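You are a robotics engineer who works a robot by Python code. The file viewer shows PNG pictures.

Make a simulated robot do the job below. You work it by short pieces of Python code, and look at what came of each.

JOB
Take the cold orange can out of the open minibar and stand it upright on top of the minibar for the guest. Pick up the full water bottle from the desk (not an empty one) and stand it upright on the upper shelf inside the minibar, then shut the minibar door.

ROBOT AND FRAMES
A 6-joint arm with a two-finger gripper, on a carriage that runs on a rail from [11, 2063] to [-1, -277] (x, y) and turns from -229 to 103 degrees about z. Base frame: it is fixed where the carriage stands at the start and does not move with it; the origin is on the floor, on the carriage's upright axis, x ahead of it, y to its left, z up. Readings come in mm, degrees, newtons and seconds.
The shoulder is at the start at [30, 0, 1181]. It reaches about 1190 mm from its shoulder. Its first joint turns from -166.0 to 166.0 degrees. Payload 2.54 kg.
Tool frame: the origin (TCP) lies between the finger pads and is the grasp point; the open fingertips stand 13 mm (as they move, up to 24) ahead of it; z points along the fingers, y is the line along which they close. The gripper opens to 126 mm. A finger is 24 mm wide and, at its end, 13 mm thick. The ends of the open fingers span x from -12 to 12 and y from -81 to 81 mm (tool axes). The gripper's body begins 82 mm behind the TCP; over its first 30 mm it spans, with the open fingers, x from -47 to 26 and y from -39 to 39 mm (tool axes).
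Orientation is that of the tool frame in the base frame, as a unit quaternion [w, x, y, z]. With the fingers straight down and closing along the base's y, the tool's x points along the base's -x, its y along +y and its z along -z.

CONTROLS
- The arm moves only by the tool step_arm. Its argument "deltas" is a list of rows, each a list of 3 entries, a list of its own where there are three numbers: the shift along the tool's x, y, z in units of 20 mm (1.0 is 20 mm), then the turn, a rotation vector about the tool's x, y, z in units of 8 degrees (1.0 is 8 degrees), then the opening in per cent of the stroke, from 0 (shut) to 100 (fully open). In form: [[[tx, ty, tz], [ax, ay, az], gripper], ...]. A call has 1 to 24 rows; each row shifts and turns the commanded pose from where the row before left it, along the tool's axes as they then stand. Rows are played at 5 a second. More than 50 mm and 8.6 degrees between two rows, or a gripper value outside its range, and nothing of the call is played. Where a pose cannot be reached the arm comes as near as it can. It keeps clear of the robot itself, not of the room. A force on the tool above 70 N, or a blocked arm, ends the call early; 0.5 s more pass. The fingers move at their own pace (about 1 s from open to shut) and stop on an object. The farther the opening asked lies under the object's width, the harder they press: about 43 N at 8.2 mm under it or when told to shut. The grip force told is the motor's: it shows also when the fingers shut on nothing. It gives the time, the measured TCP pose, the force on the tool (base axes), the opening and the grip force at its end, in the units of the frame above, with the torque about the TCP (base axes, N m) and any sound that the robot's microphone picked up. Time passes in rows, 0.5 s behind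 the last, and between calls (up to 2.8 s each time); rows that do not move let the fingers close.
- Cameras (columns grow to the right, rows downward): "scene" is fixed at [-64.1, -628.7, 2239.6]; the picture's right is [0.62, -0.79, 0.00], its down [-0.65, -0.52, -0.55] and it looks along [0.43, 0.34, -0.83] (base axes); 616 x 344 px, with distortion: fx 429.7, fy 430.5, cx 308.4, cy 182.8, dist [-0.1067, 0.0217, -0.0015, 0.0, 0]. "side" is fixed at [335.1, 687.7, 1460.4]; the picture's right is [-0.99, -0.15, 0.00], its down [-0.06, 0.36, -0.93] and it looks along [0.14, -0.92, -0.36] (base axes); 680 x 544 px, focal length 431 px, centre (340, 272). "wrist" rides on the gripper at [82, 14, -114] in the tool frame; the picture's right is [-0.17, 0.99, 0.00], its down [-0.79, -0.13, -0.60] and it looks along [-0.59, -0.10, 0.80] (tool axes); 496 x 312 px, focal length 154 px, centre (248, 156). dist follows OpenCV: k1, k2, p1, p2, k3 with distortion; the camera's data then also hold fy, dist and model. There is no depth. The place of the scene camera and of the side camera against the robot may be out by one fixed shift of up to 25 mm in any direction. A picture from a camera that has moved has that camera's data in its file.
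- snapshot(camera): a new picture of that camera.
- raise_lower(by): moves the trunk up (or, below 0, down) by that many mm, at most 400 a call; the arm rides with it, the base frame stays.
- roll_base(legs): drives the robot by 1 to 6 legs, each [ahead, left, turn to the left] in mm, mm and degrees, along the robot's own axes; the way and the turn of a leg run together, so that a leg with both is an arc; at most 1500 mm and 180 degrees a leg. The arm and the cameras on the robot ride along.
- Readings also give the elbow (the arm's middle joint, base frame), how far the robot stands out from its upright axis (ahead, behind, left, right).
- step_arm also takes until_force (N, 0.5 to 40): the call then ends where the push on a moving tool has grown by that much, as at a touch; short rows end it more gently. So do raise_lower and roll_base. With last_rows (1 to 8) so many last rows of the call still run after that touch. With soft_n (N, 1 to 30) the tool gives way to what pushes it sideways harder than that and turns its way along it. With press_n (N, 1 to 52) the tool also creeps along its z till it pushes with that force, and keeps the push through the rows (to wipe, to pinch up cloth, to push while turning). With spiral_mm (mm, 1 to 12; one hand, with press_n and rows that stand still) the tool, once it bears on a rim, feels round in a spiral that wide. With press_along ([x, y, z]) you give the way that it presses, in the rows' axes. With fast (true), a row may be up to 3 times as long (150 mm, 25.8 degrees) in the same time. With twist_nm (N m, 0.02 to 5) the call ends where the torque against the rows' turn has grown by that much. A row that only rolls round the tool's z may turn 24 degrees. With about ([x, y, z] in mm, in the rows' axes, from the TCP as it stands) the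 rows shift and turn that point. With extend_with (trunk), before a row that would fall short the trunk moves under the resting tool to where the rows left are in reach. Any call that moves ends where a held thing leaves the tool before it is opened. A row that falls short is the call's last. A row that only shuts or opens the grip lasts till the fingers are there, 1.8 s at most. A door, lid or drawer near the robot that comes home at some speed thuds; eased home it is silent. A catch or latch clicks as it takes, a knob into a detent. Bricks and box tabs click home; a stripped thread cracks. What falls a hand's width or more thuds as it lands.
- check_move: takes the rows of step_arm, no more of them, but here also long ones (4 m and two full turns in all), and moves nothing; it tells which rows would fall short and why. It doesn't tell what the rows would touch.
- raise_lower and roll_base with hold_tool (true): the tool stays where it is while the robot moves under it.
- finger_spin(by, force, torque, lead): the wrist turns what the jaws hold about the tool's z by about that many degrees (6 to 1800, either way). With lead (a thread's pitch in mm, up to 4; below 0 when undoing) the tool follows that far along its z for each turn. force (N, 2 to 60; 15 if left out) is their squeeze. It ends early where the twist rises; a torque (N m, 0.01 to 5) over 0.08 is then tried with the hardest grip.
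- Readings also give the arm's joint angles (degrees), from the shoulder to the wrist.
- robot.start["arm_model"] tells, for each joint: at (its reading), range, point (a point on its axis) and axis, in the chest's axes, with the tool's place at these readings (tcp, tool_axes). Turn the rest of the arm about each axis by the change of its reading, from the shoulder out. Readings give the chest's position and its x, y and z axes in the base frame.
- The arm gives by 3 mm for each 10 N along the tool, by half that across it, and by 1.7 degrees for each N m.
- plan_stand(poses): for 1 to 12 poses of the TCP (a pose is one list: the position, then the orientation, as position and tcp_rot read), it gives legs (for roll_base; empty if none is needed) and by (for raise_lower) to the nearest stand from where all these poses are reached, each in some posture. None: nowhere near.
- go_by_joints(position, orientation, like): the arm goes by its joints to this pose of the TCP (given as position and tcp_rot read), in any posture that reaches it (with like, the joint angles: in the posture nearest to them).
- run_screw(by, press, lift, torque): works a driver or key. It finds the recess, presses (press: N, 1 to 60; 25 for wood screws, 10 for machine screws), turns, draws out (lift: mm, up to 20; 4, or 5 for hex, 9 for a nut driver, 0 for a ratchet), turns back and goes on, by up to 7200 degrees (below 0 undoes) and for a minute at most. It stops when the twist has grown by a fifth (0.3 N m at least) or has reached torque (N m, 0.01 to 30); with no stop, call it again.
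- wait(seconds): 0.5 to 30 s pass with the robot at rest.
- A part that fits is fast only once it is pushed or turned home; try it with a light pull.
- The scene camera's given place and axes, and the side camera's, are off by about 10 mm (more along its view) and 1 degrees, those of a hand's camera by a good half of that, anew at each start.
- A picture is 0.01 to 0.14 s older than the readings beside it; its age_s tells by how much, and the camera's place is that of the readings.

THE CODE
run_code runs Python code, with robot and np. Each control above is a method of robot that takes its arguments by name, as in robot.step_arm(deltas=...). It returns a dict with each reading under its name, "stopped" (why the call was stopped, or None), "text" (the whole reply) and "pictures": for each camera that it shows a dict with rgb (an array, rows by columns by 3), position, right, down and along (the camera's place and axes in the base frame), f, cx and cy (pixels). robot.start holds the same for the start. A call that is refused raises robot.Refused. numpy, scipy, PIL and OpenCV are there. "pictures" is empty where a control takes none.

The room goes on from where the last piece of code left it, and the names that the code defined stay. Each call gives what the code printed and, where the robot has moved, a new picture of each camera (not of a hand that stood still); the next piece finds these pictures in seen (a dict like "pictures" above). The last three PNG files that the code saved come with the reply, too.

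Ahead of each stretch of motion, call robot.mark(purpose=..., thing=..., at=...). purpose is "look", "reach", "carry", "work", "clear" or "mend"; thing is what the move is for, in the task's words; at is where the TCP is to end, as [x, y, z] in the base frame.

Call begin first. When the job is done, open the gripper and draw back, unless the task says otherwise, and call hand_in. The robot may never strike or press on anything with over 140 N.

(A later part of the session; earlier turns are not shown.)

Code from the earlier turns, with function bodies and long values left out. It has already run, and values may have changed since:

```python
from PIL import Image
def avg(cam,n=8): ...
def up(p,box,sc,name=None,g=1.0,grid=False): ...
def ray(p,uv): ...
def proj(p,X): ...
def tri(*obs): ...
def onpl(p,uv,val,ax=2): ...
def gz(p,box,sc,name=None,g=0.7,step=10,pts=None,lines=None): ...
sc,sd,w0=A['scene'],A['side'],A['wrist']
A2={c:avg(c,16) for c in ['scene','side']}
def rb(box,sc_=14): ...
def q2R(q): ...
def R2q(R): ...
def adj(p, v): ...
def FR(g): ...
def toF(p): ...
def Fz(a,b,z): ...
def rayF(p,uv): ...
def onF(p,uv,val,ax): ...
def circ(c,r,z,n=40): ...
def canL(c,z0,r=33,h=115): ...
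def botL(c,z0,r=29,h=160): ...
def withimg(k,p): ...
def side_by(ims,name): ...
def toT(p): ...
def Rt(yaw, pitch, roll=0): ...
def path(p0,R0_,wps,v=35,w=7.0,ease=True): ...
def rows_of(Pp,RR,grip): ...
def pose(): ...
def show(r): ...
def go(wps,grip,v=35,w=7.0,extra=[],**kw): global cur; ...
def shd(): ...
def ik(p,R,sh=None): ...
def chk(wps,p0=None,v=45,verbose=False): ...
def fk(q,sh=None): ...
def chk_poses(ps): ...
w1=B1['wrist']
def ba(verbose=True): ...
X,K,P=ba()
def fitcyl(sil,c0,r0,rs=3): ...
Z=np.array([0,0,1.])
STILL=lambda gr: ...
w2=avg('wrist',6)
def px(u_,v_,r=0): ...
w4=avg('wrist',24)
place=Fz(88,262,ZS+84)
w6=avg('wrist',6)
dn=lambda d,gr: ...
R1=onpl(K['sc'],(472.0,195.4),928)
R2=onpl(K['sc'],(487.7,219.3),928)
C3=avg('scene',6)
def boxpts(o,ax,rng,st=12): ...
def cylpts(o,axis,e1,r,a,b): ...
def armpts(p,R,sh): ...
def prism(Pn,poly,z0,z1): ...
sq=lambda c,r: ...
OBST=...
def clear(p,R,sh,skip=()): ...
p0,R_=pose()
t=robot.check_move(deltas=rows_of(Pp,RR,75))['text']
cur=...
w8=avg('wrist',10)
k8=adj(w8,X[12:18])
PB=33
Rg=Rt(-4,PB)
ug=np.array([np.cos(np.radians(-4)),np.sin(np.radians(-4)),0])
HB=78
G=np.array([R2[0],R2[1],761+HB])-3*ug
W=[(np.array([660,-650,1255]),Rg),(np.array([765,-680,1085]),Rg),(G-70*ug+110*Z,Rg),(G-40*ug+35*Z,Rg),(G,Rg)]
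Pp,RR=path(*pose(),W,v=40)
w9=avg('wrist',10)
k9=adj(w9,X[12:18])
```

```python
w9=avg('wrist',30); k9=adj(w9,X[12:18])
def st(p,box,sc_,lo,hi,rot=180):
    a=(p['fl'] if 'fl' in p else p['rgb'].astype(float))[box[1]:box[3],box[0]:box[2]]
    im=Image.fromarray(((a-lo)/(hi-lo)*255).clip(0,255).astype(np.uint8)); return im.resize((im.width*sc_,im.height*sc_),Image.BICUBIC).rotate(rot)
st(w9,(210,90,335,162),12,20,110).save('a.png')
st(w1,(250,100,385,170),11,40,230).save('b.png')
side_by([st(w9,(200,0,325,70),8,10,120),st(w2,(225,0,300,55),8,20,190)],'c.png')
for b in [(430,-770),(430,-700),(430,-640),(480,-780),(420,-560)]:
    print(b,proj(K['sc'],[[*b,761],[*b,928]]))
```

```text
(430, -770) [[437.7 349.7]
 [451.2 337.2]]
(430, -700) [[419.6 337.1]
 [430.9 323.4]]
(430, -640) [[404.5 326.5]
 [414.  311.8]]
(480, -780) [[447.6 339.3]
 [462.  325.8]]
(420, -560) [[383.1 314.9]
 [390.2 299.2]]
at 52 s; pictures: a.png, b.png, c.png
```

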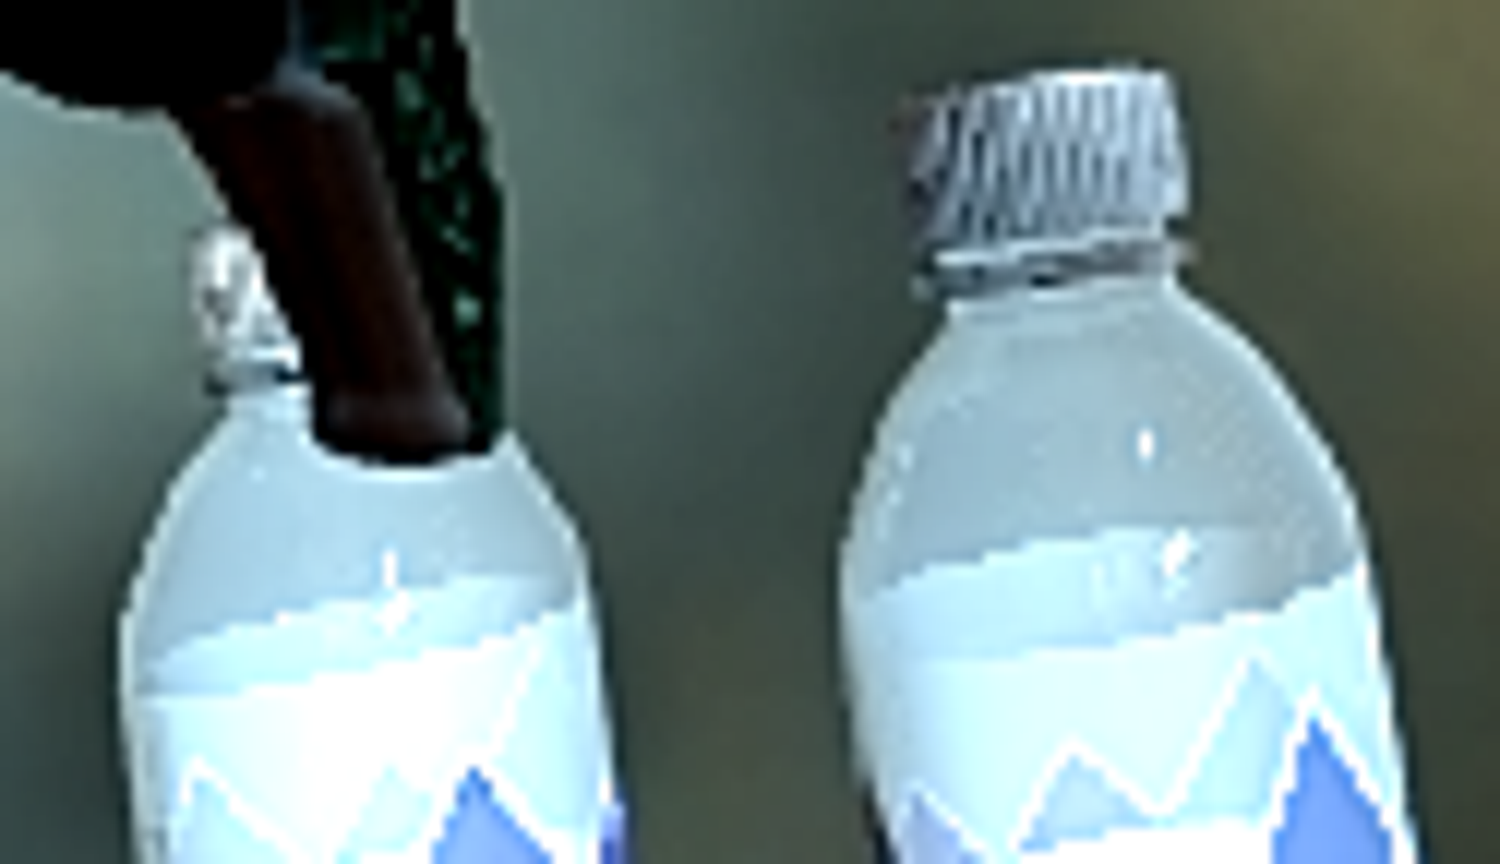

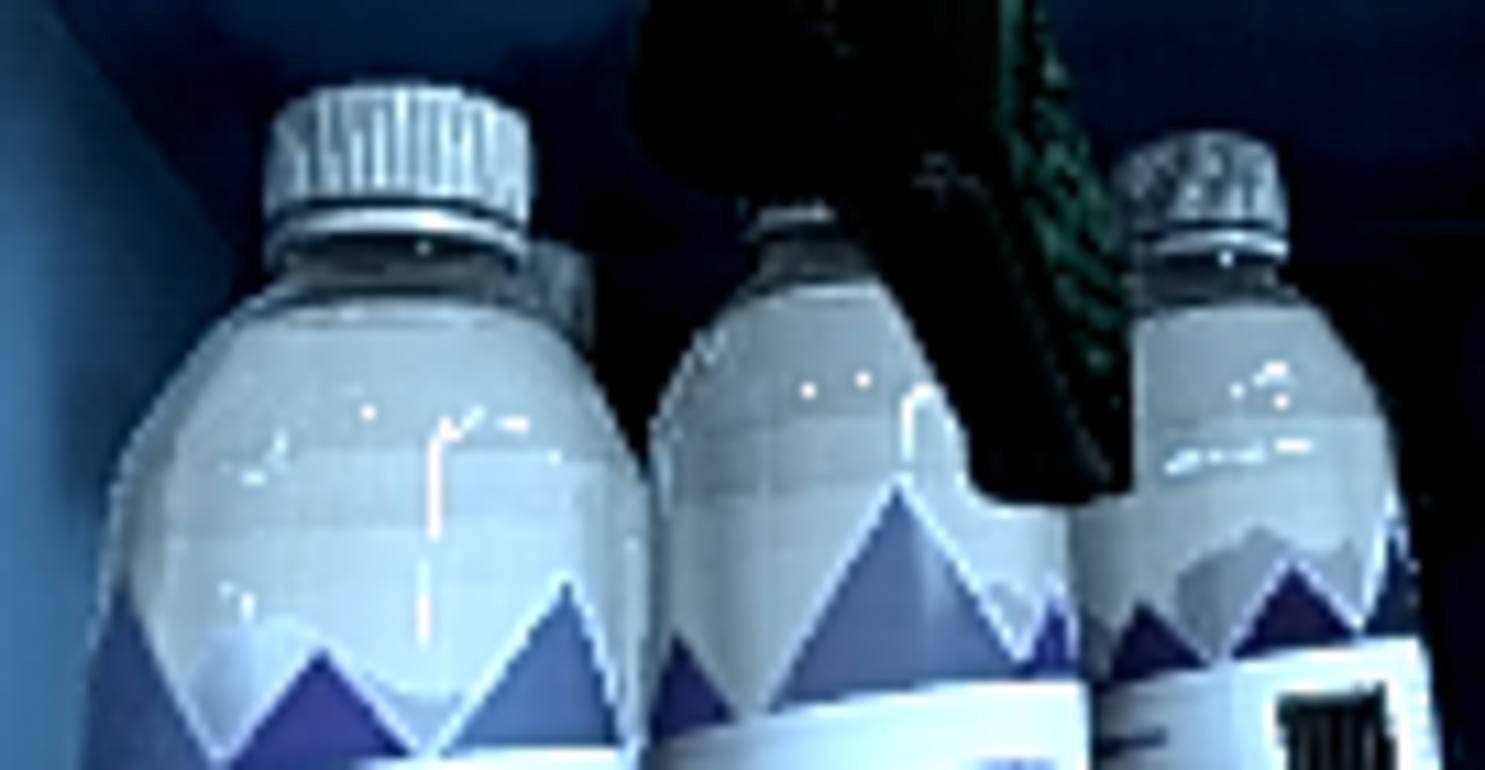

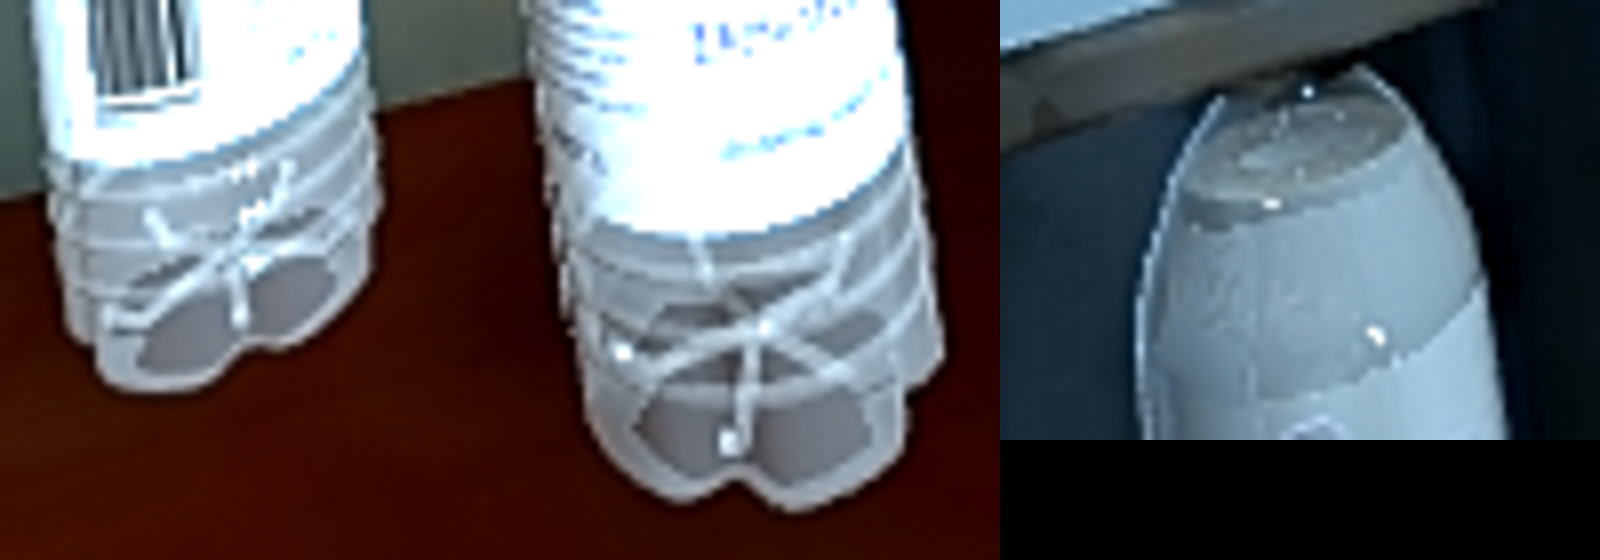

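```python
side_by([up(A2['scene'],(0,0,110,70),8,None,0.5),up(C3,(0,0,110,70),8,None,0.5)],'a.png')
up(w4,(0,0,496,200),3.5,None,0.55).rotate(180).save('b.png')
up(w0,(0,0,496,312),3.2,None,0.55).rotate(180).save('c.png')
print([onpl(K['sc'],uv,0) for uv in [(37,60),(73,36),(0,32)]])
```

```text
[array([ 680.5, 2856.5,    0. ]), array([1050.8, 2864.4,    0. ]), array([ 680.5, 3534.8,    0. ])]
at 52 s; pictures: a.png, b.png, c.png
```

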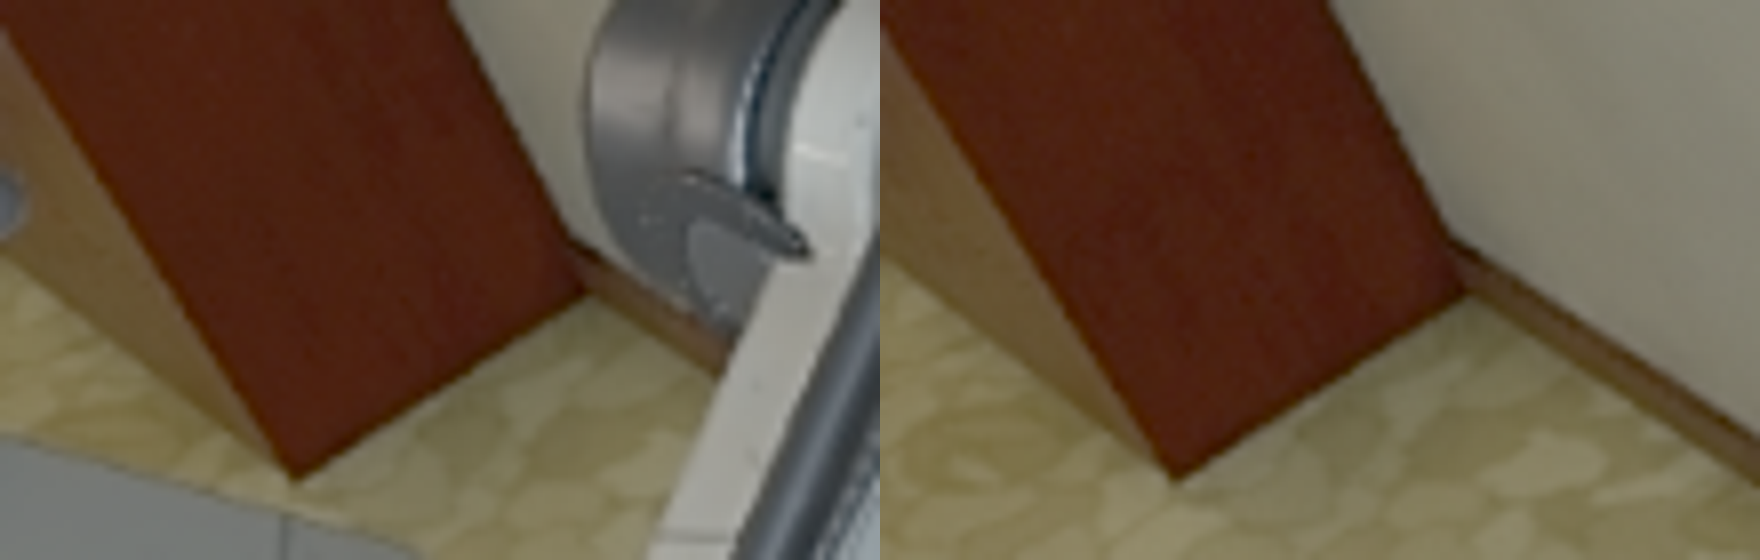

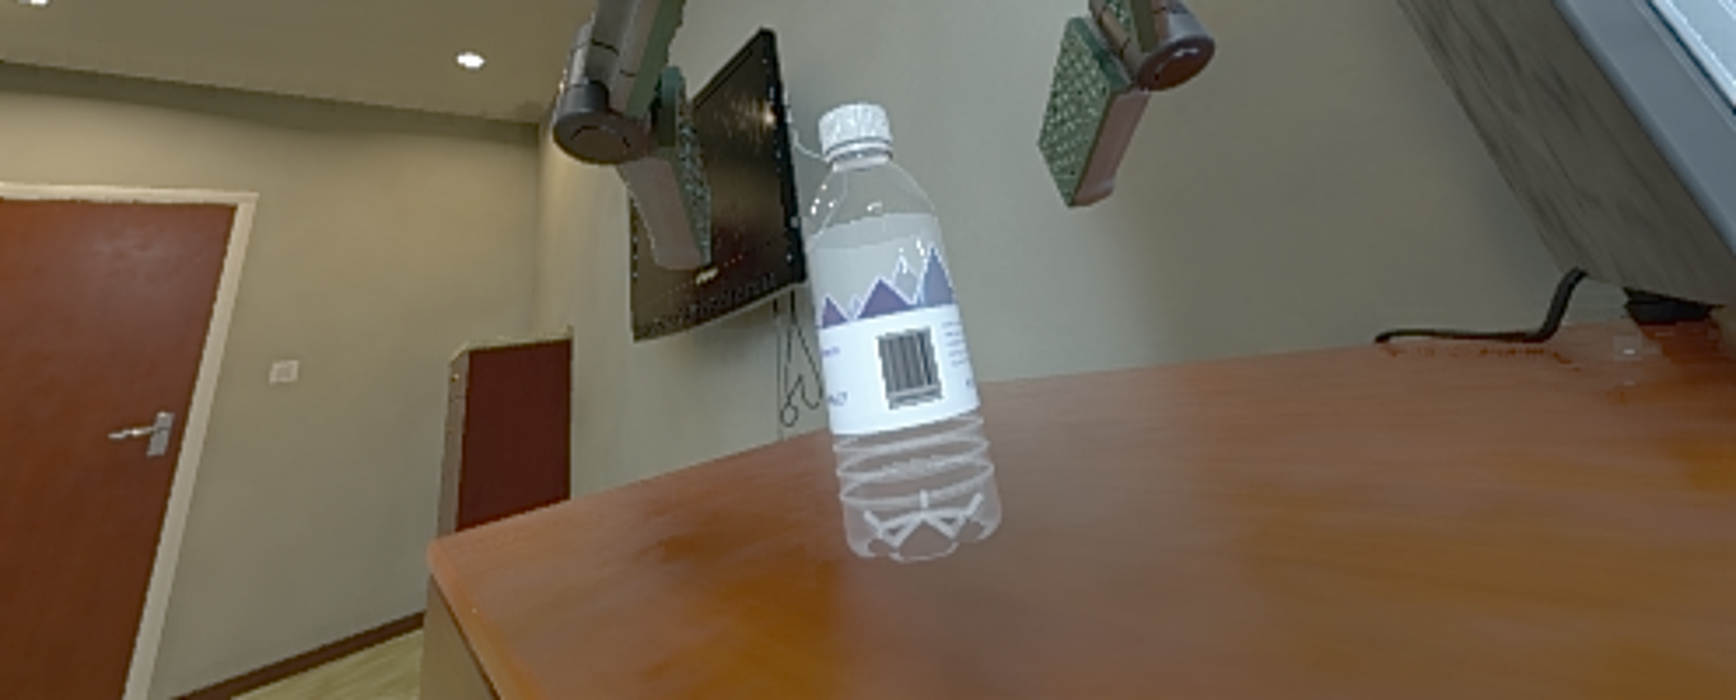

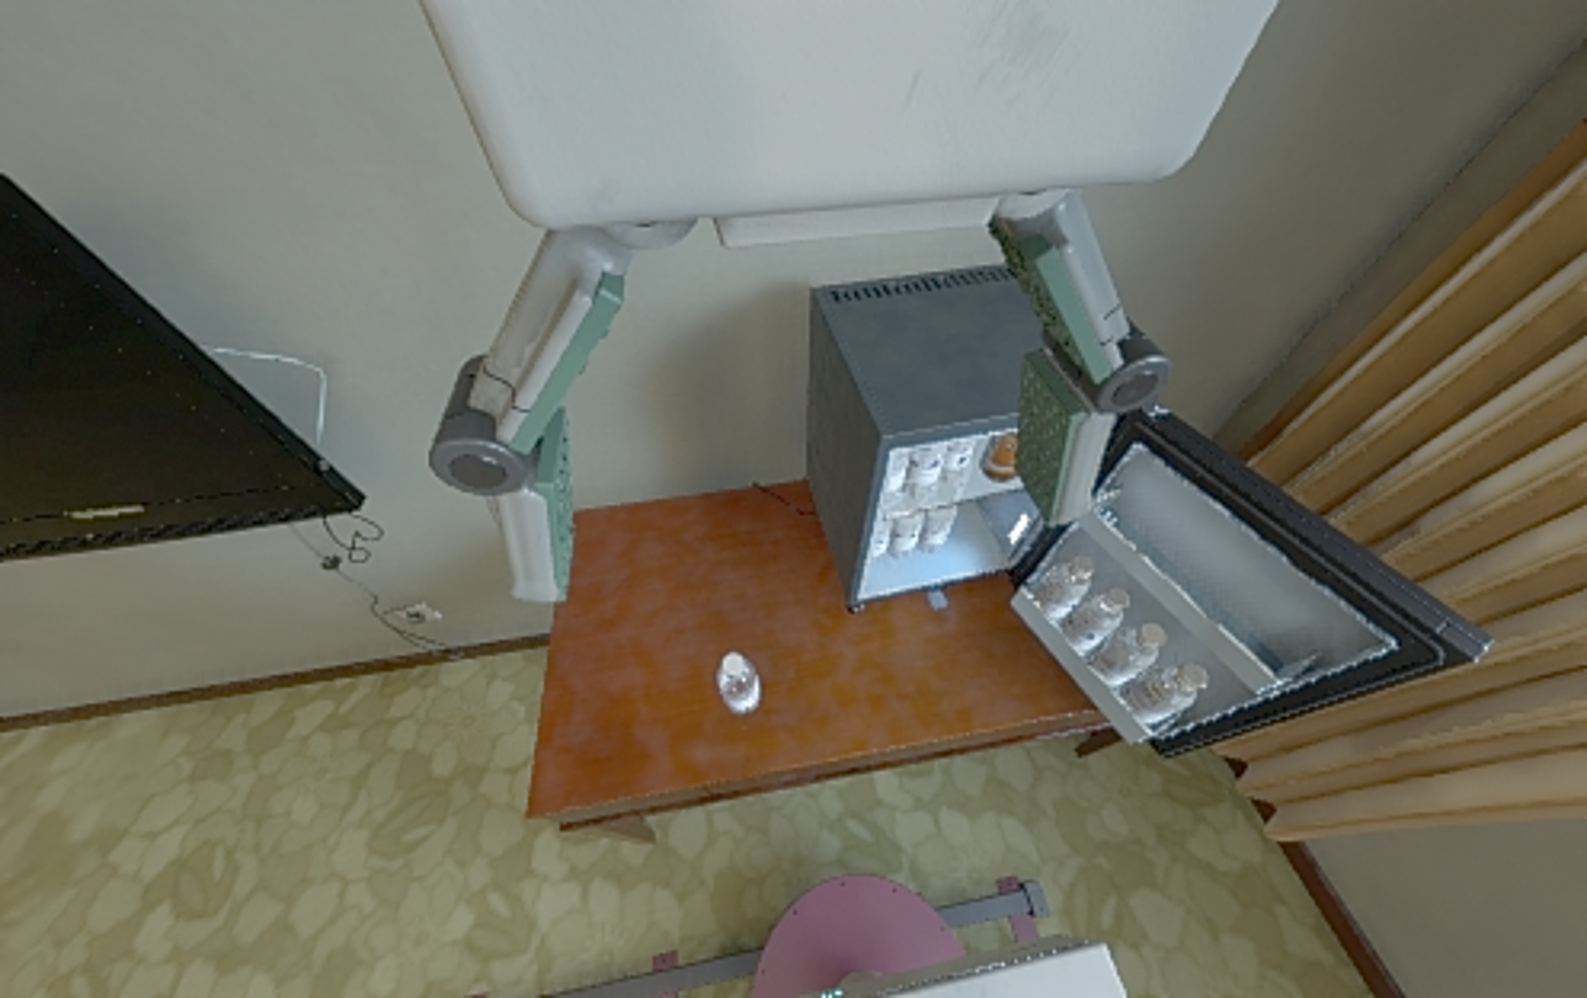

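```python
G=np.array([R2[0]+1,R2[1]-0.7,761+HB])-3*ug
r=go([(G-38*ug+33*Z,Rg,22),(G,Rg,14)],75)
if not r['stopped']:
    cur=robot.step_arm(deltas=[STILL(38)]); show(cur); Tg2=pose()
    wg=robot.snapshot(camera='wrist')['pictures']['wrist']
    if 48<cur['finger_gap']<60:
        robot.mark(purpose='carry',thing='full water bottle',at=[float(v) for v in place])
        go([(Tg2[0]+30*Z,Tg2[1],15)],38,extra=[STILL(38)]*3)
        w10=avg('wrist',8)
        side_by([gz(adj(wg,X[12:18]),(160,15,360,260),4,None,0.7,lines=botL(R2,761,h=167)),gz(w10,(160,15,360,260),4,None,0.7)],'a.png')
```

```text
8 rows
{'stopped': None, 'clock': 54.1, 'position': [863.8, -681.7, 840.5], 'tcp_rot': [0.476, 0.031, 0.879, -0.017], 'wrist_force': [-0.3, 0.4, -0.2], 'moment': [0.0, 0.0, -0.02], 'finger_gap': 92.8, 'grasp_force': 0.0, 'joint angles': [10.4, 82.2, 0.0, 150.9, 34.5, 41.6, -42.5], 'elbow': [409.3, -513.8, 1326.3], "joints allow a turn about the tool's z of": [210.0, -130.0], 'trunk travel left (down, up)': [-489.0, 1.0], 'robot x, y, heading': [-0.2, -277.5, -20.2], 'chest position': [-1.0, -278.4, 1269.7]}
F [201.7 623.8 840.5] yaw,pitch,roll [-4.1 33.1 -0. ]
{'stopped': None, 'clock': 55.1, 'position': [863.8, -681.6, 840.6], 'tcp_rot': [0.476, 0.031, 0.879, -0.017], 'wrist_force': [-0.2, 0.1, -1.2], 'mean force': [-0.06, -0.09, -0.12], 'moment': [0.02, 0.02, -0.01], 'finger_gap': 51.0, 'grasp_force': 19.8, 'joint angles': [10.4, 82.2, 0.0, 150.9, 34.5, 41.6, -42.5], 'elbow': [409.3, -513.8, 1326.3], "joints allow a turn about the tool's z of": [210.0, -130.0], 'trunk travel left (down, up)': [-489.0, 1.0], 'robot x, y, heading': [-0.2, -277.5, -20.2], 'chest position': [-1.1, -278.4, 1269.7]}
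F [201.7 623.7 840.6] yaw,pitch,roll [-4.1 33.1 -0. ]
6 rows
{'stopped': None, 'clock': 56.4, 'position': [864.0, -681.5, 867.9], 'tcp_rot': [0.476, 0.031, 0.879, -0.017], 'wrist_force': [0.2, -0.5, 0.0], 'mean force': [-0.16, -0.03, -0.14], 'moment': [-0.01, 0.0, 0.02], 'finger_gap': 50.7, 'grasp_force': 23.6, 'joint angles': [10.4, 78.7, 0.0, 150.2, 34.5, 41.6, -42.5], 'elbow': [403.6, -514.4, 1357.9], "joints allow a turn about the tool's z of": [210.0, -130.0], 'trunk travel left (down, up)': [-489.0, 1.0], 'robot x, y, heading': [-0.2, -277.5, -20.2], 'chest position': [-1.0, -278.4, 1269.7]}
F [201.9 623.6 867.9] yaw,pitch,roll [-4.1 33.1 -0. ]
at 56 s; pictures: scene, wrist, side, a.png
```

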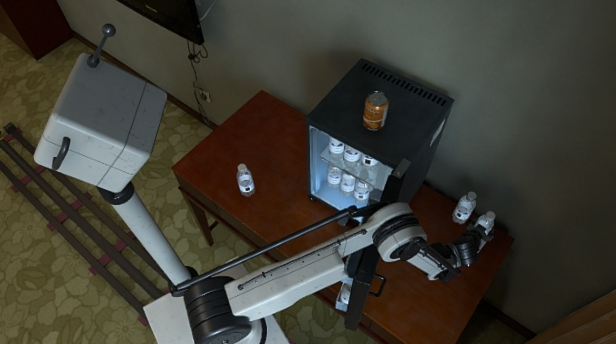

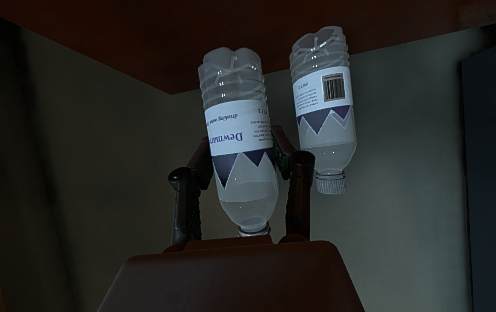

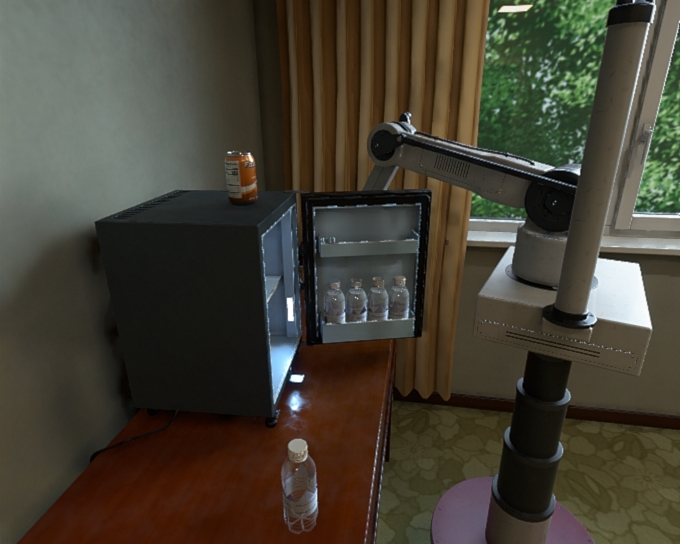

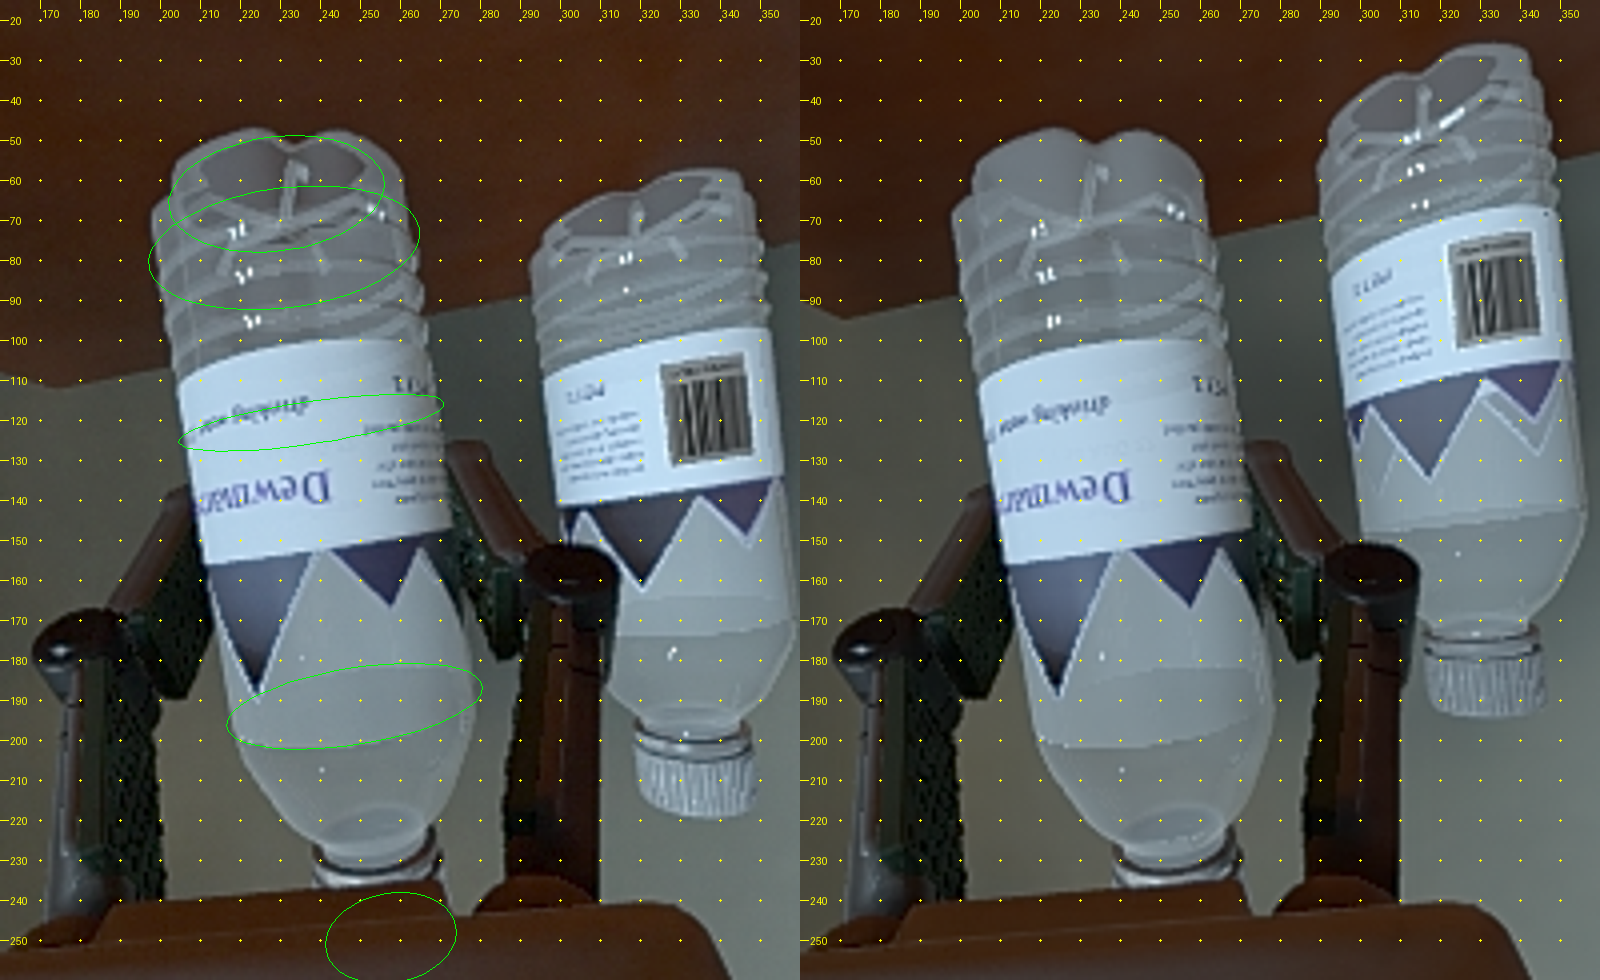

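```python
r=robot.wait(seconds=1.5); print(r['text'])
f=w9['fl']
for nm,pts in [('R2',[(243,128),(250,124),(240,80),(225,14),(240,14),(245,112),(225,66)]),('R1',[(310,119),(315,116),(304,84),(287,33),(302,27),(312,108),(296,70)])]:
    print(nm,[px(*p_,1).round(0).tolist() for p_ in pts])
print('bg',px(210,125,2),px(275,120,2),px(335,115,2),px(200,15,2),px(268,25,2))
w10=avg('wrist',24)
st(w10,(190,15,365,245),6,10,130).save('a.png')
st(w6,(170,15,345,245),6,30,220).save('b.png')
```

```text
clock: 57.9
position: [863.9, -681.4, 867.8]
tcp_rot: [0.476, 0.031, 0.879, -0.017]
wrist_force: [-1.2, 0.2, 0.2]
mean force: [0.01, -0.12, -0.25]
moment: [0.01, -0.01, 0.0]
finger_gap: 50.7
grasp_force: 24.4
joint angles: [10.4, 78.8, 0.0, 150.2, 34.5, 41.6, -42.5]
elbow: [403.6, -514.4, 1357.9]
trunk travel left (down, up): [-489.0, 1.0]
robot x, y, heading: [-0.2, -277.5, -20.2]
stands out: [988.0, 1002.0, 2460.0, 260.0]
chest position: [-1.1, -278.4, 1269.7]
chest axes: [[0.9379, -0.3469, 0.0], [0.3469, 0.9379, 0.0], [0.0, 0.0, 1.0]]
R2 [[77.0, 89.0, 94.0], [74.0, 87.0, 93.0], [135.0, 162.0, 184.0], [56.0, 58.0, 62.0], [54.0, 55.0, 57.0], [90.0, 107.0, 117.0], [126.0, 149.0, 200.0]]
R1 [[81.0, 96.0, 104.0], [78.0, 93.0, 101.0], [152.0, 183.0, 209.0], [62.0, 64.0, 69.0], [59.0, 61.0, 65.0], [96.0, 115.0, 126.0], [160.0, 197.0, 227.0]]
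bg [44.3 45.6 39.7] [40.5 46.3 44.9] [48.  54.5 52.3] [29.9 11.1  3.2] [31.3 13.4  6.1]
at 58 s; pictures: scene, wrist, side, a.png, b.png
```

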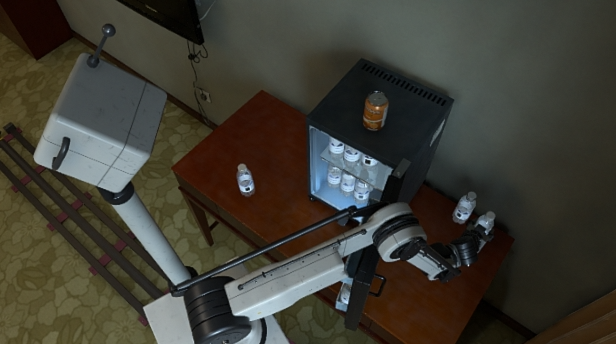

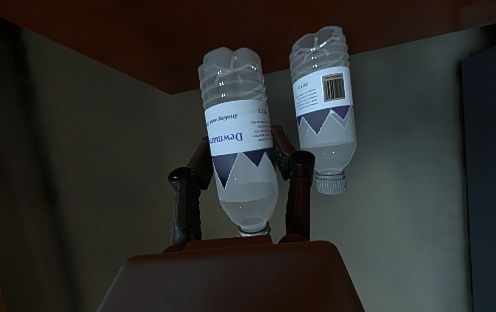

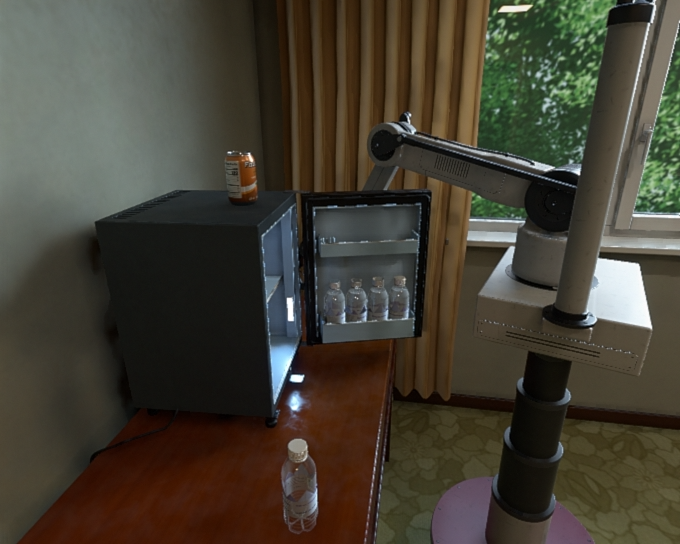

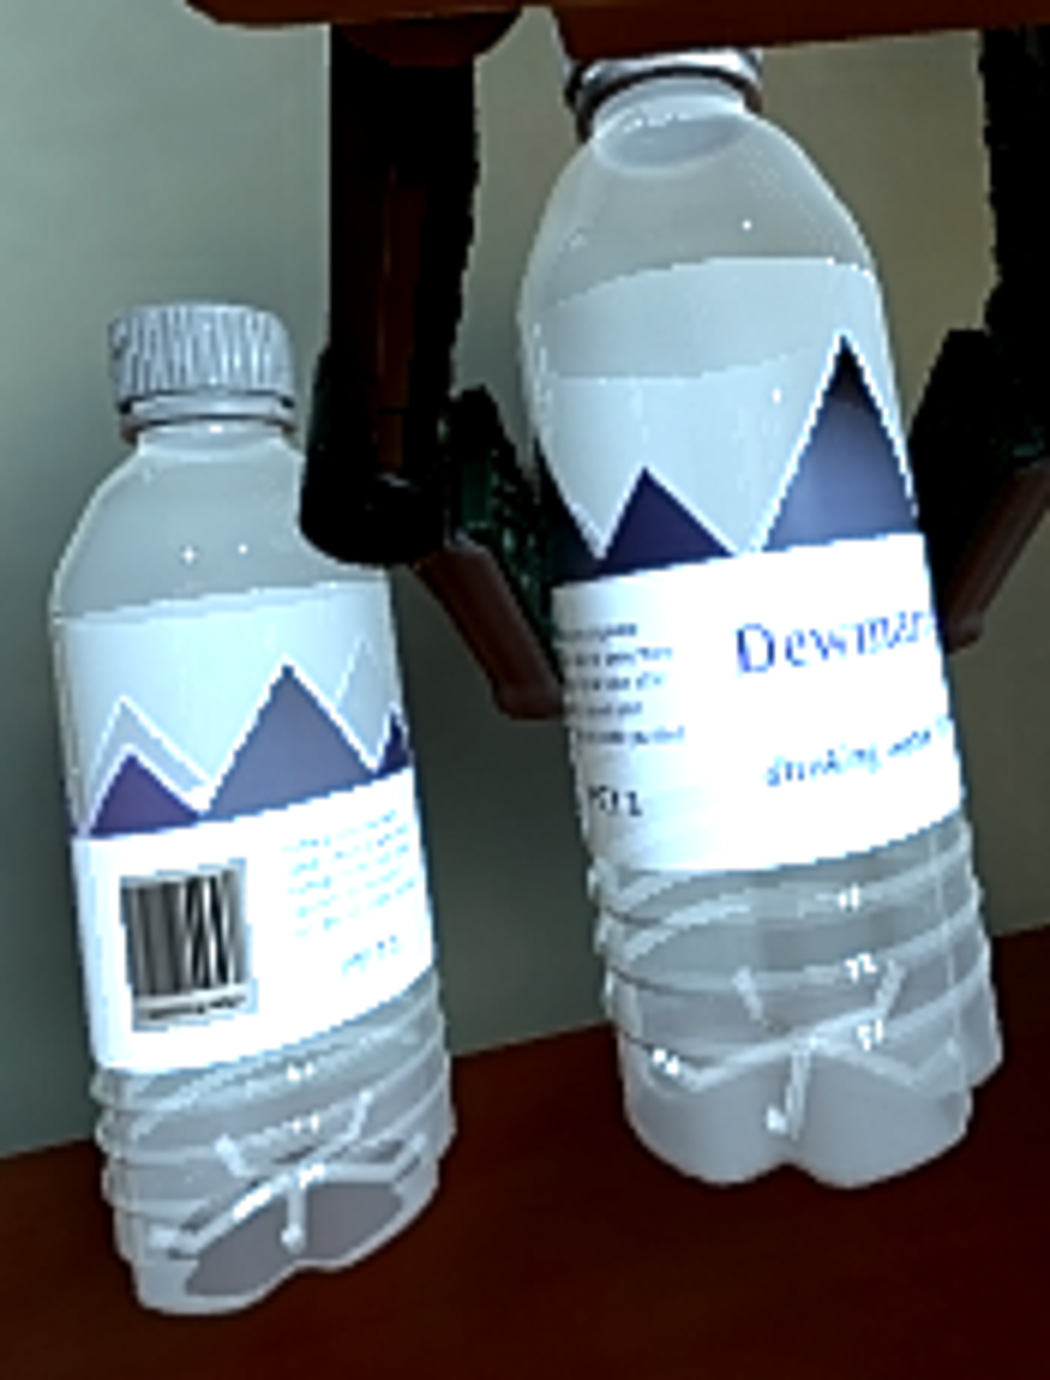

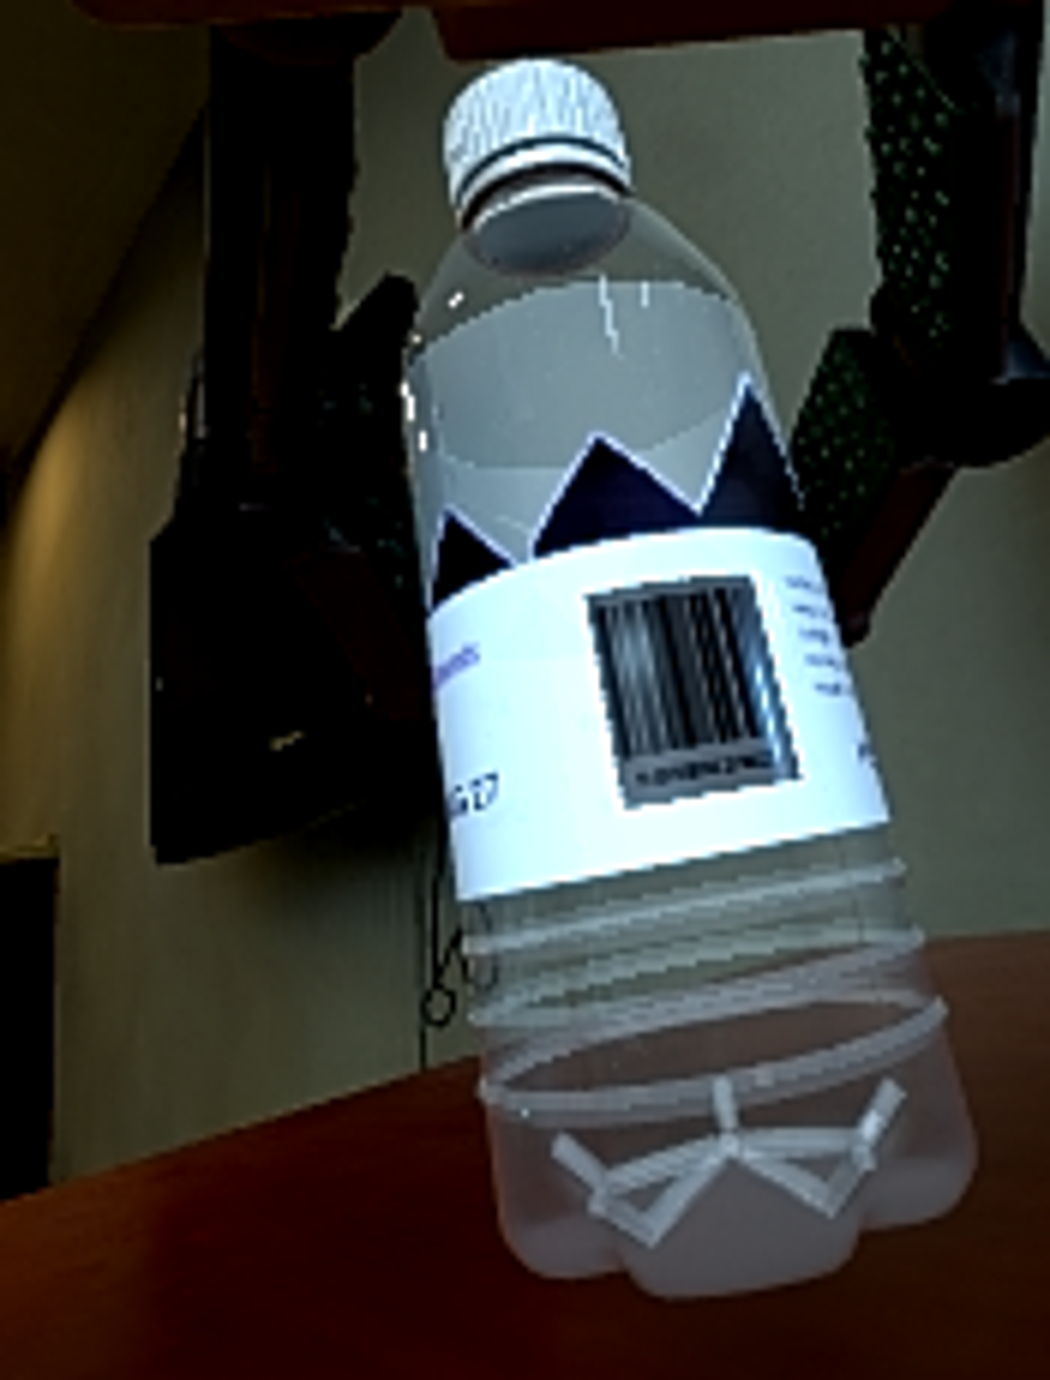

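```python
k10=adj(w10,X[12:18]); kg=adj(wg,X[12:18])
S1=[(k9,(280.2,65)),(k9,(282.3,87)),(k9,(319.3,52)),(k9,(322,78)),(k10,(292.8,80)),(k10,(296.5,115)),(k10,(349.7,70)),(k10,(352.7,104)),(K['sc'],(456.5,208)),(K['sc'],(471.3,212))]
r1,e=fitcyl(S1,R1,28.5,1); print(r1,e)
OBST['R2']=(sq(R2,30),761,880); OBST['R2c']=(sq(R2,20),880,930)
for pit in (33,40,46):
    for yw in (0,8,14):
        uu=np.array([np.cos(np.radians(yw)),np.sin(np.radians(yw)),0])
        print(pit,yw,*clear(np.array([r1[0],r1[1],925])-7*uu,Rt(yw,pit),shd()))
robot.mark(purpose='mend',thing='empty water bottle',at=[float(v) for v in Tg2[0]])
p0,R_=pose()
cur=robot.step_arm(deltas=[dn(10,38),dn(11,38),dn(5,38),dn(2,38),STILL(38),STILL(38)]); show(cur)
```

```text
[ 925.1 -591.5   29.1] [-1.1  0.1  0.9  0.8 -0.   1.1 -0.1 -0.5 -1.3 -0.4  0.6]
33 0 [ 23.6  73.4 146.5  31.6  39.8 -38.7 691.1] (12.7, 'hand', 'R2c')
33 8 [ 25.5  74.4 144.6  40.3  45.6 -50.5 704.1] (12.7, 'hand', 'R2c')
33 14 [ 26.7  75.4 142.7  45.1  50.5 -57.7 716.4] (14.5, 'hand', 'R2c')
40 0 [ 23.1  72.  143.3  25.   45.2 -33.5 699.3] (17.1, 'hand', 'R2c')
40 8 [ 24.8  73.  141.6  32.8  49.9 -45.1 711.1] (17.4, 'hand', 'R2c')
40 14 [ 25.9  74.1 139.9  37.4  54.  -52.5 722.3] (19.3, 'hand', 'R2c')
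46 0 [ 22.6  71.4 140.3  20.4  50.1 -30.1 709.6] (19.0, 'hand', 'R2c')
46 8 [ 24.1  72.4 138.7  27.2  54.  -41.1 720.2] (21.4, 'hand', 'R2c')
46 14 [ 25.2  73.4 137.2  31.4  57.4 -48.6 730.3] (23.7, 'hand', 'R2c')
{'stopped': None, 'clock': 59.2, 'position': [862.0, -681.8, 840.3], 'tcp_rot': [0.476, 0.031, 0.879, -0.017], 'wrist_force': [-0.1, -0.5, 0.9], 'mean force': [-0.27, -0.14, -0.62], 'moment': [0.0, 0.02, -0.02], 'finger_gap': 50.7, 'grasp_force': 23.8, 'joint angles': [10.4, 82.1, 0.0, 151.0, 34.5, 41.6, -42.5], 'elbow': [410.2, -515.9, 1330.9], "joints allow a turn about the tool's z of": [210.0, -130.0], 'trunk travel left (down, up)': [-489.0, 1.0], 'robot x, y, heading': [-0.2, -277.5, -20.2], 'chest position': [-1.1, -278.4, 1269.7]}
F [199.9 623.8 840.3] yaw,pitch,roll [-4.1 33.1 -0. ]
at 59 s; pictures: scene, wrist, side
```

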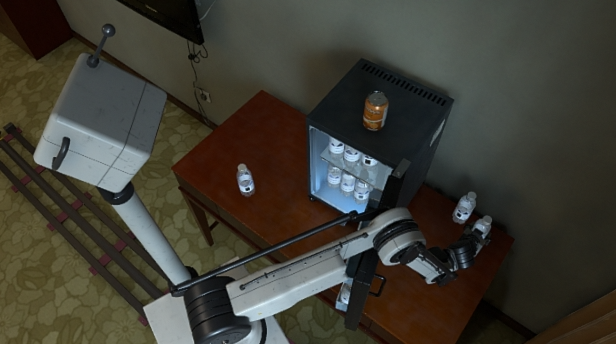

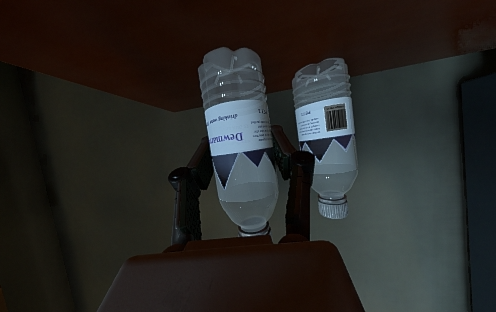

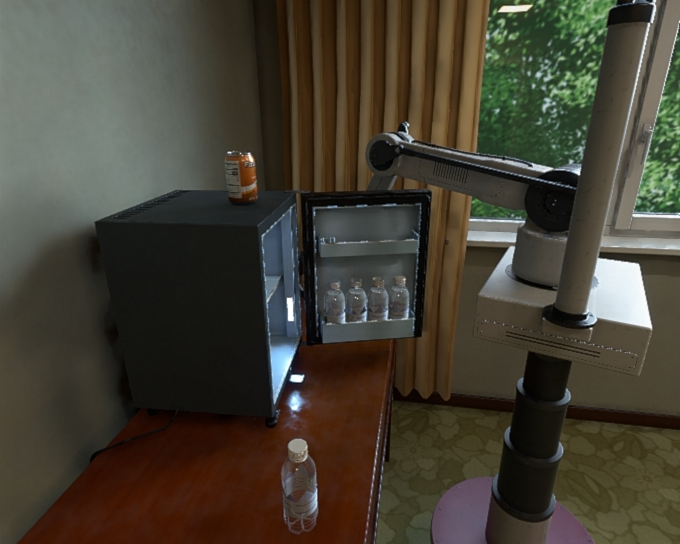

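```python
R1r=Rt(10,42); u1=np.array([np.cos(np.radians(10)),np.sin(np.radians(10)),0])
G1=np.array([r1[0],r1[1],925])-5*u1
p0,R_=pose()
W=[(p0-8*ug+70*Z,Rg,25),(p0-8*ug+135*Z+[0,8,0],Rt(0,36),28),(G1-38*u1+48*Z,R1r,28),(G1,R1r,16)]
Pp,RR=path(p0,R_,W)
for p,R in zip(Pp,RR): print(p,*clear(p,R,shd(),skip=[('hand','R2'),('hand','R2c')] if p[2]<960 and p[1]<-660 else ()))
t=robot.check_move(deltas=rows_of(Pp,RR,70))['text']; print(t)
if 'every row' in t:
    robot.mark(purpose='clear',thing='empty water bottle',at=[float(v) for v in W[1][0]])
    cur=robot.step_arm(deltas=[dn(0.8,38),STILL(70)]); print(cur['finger_gap'])
    robot.mark(purpose='reach',thing='full water bottle',at=[float(v) for v in G1])
    go(W,lambda f:70 if f<0.55 else 45,extra=[STILL(45)])
    w11=avg('wrist',4); k11=adj(w11,X[12:18]); p,R=pose()
    gz(k11,(130,10,360,220),5,'a.png',0.6,lines=[circ(r1,15.5,928),circ(r1,15.5,911)],pts=[p])
```

```text
[ 862.  -681.8  840.3] [ 30.7  82.1 151.2  34.5  41.5 -42.6 708.9] (33.0, 'elbow', 'door')
[ 859.9 -681.8  851.9] [ 30.8  80.6 151.2  34.6  41.5 -42.7 702.4] (38.7, 'fore', 'door')
[ 856.3 -681.6  876. ] [ 30.9  77.6 151.   34.9  41.6 -43.  689.9] (45.4, 'fore', 'door')
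[ 854.2 -681.4  901.1] [ 31.   74.6 150.4  35.   41.6 -43.1 678.9] (51.6, 'fore', 'door')
[ 854.  -680.4  930.8] [ 31.   71.1 149.   35.1  42.2 -43.4 669.3] (59.2, 'fore', 'door')
[ 854.  -677.   964.6] [ 31.1  67.1 146.5  35.3  44.3 -44.7 662.3] (12.2, 'hand', 'R2c')
[ 854.5 -670.2  975.3] [ 31.   65.7 145.   35.4  46.9 -46.2 662.7] (22.5, 'hand', 'R2c')
[ 862.7 -641.5  974.8] [ 29.4  65.3 143.8  34.8  50.1 -47.4 666.3] (21.7, 'hand', 'R2c')
[ 875.6 -608.4  973.8] [ 27.3  65.2 142.4  33.8  52.8 -48.  672.9] (23.6, 'hand', 'R2c')
[ 886.5 -597.7  971.9] [ 26.3  65.9 141.4  33.3  53.2 -47.7 680.7] (32.3, 'hand', 'R2c')
[ 896.2 -595.1  964.3] [ 25.8  67.3 140.8  33.   52.9 -47.1 689.7] (33.5, 'hand', 'R2c')
[ 905.9 -593.4  951.2] [ 25.4  69.4 140.4  32.7  52.7 -46.7 700.4] (30.1, 'hand', 'R2c')
[ 915.4 -592.5  934.3] [ 25.   71.9 140.1  32.5  52.5 -46.3 712.4] (23.9, 'hand', 'R2c')
[ 920.2 -592.4  925. ] [ 24.9  73.2 139.9  32.4  52.4 -46.2 718.9] (20.1, 'hand', 'R2c')
every row is in reach
86.8
14 rows
{'stopped': None, 'clock': 63.2, 'position': [922.6, -591.9, 923.9], 'tcp_rot': [0.406, -0.078, 0.91, 0.034], 'wrist_force': [0.5, 0.2, 0.6], 'moment': [-0.01, 0.01, 0.0], 'finger_gap': 55.4, 'grasp_force': 0.2, 'joint angles': [4.5, 73.6, 0.0, 139.5, 32.4, 52.3, -46.1], 'elbow': [416.5, -465.7, 1394.2], "joints allow a turn about the tool's z of": [210.0, -120.0], 'trunk travel left (down, up)': [-489.0, 1.0], 'robot x, y, heading': [-0.2, -277.5, -20.2], 'chest position': [-1.0, -278.4, 1269.7]}
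F [264.7 536.9 923.9] yaw,pitch,roll [ 9.7 41.9 -0.1]
at 63 s; pictures: scene, wrist, side, a.png
```

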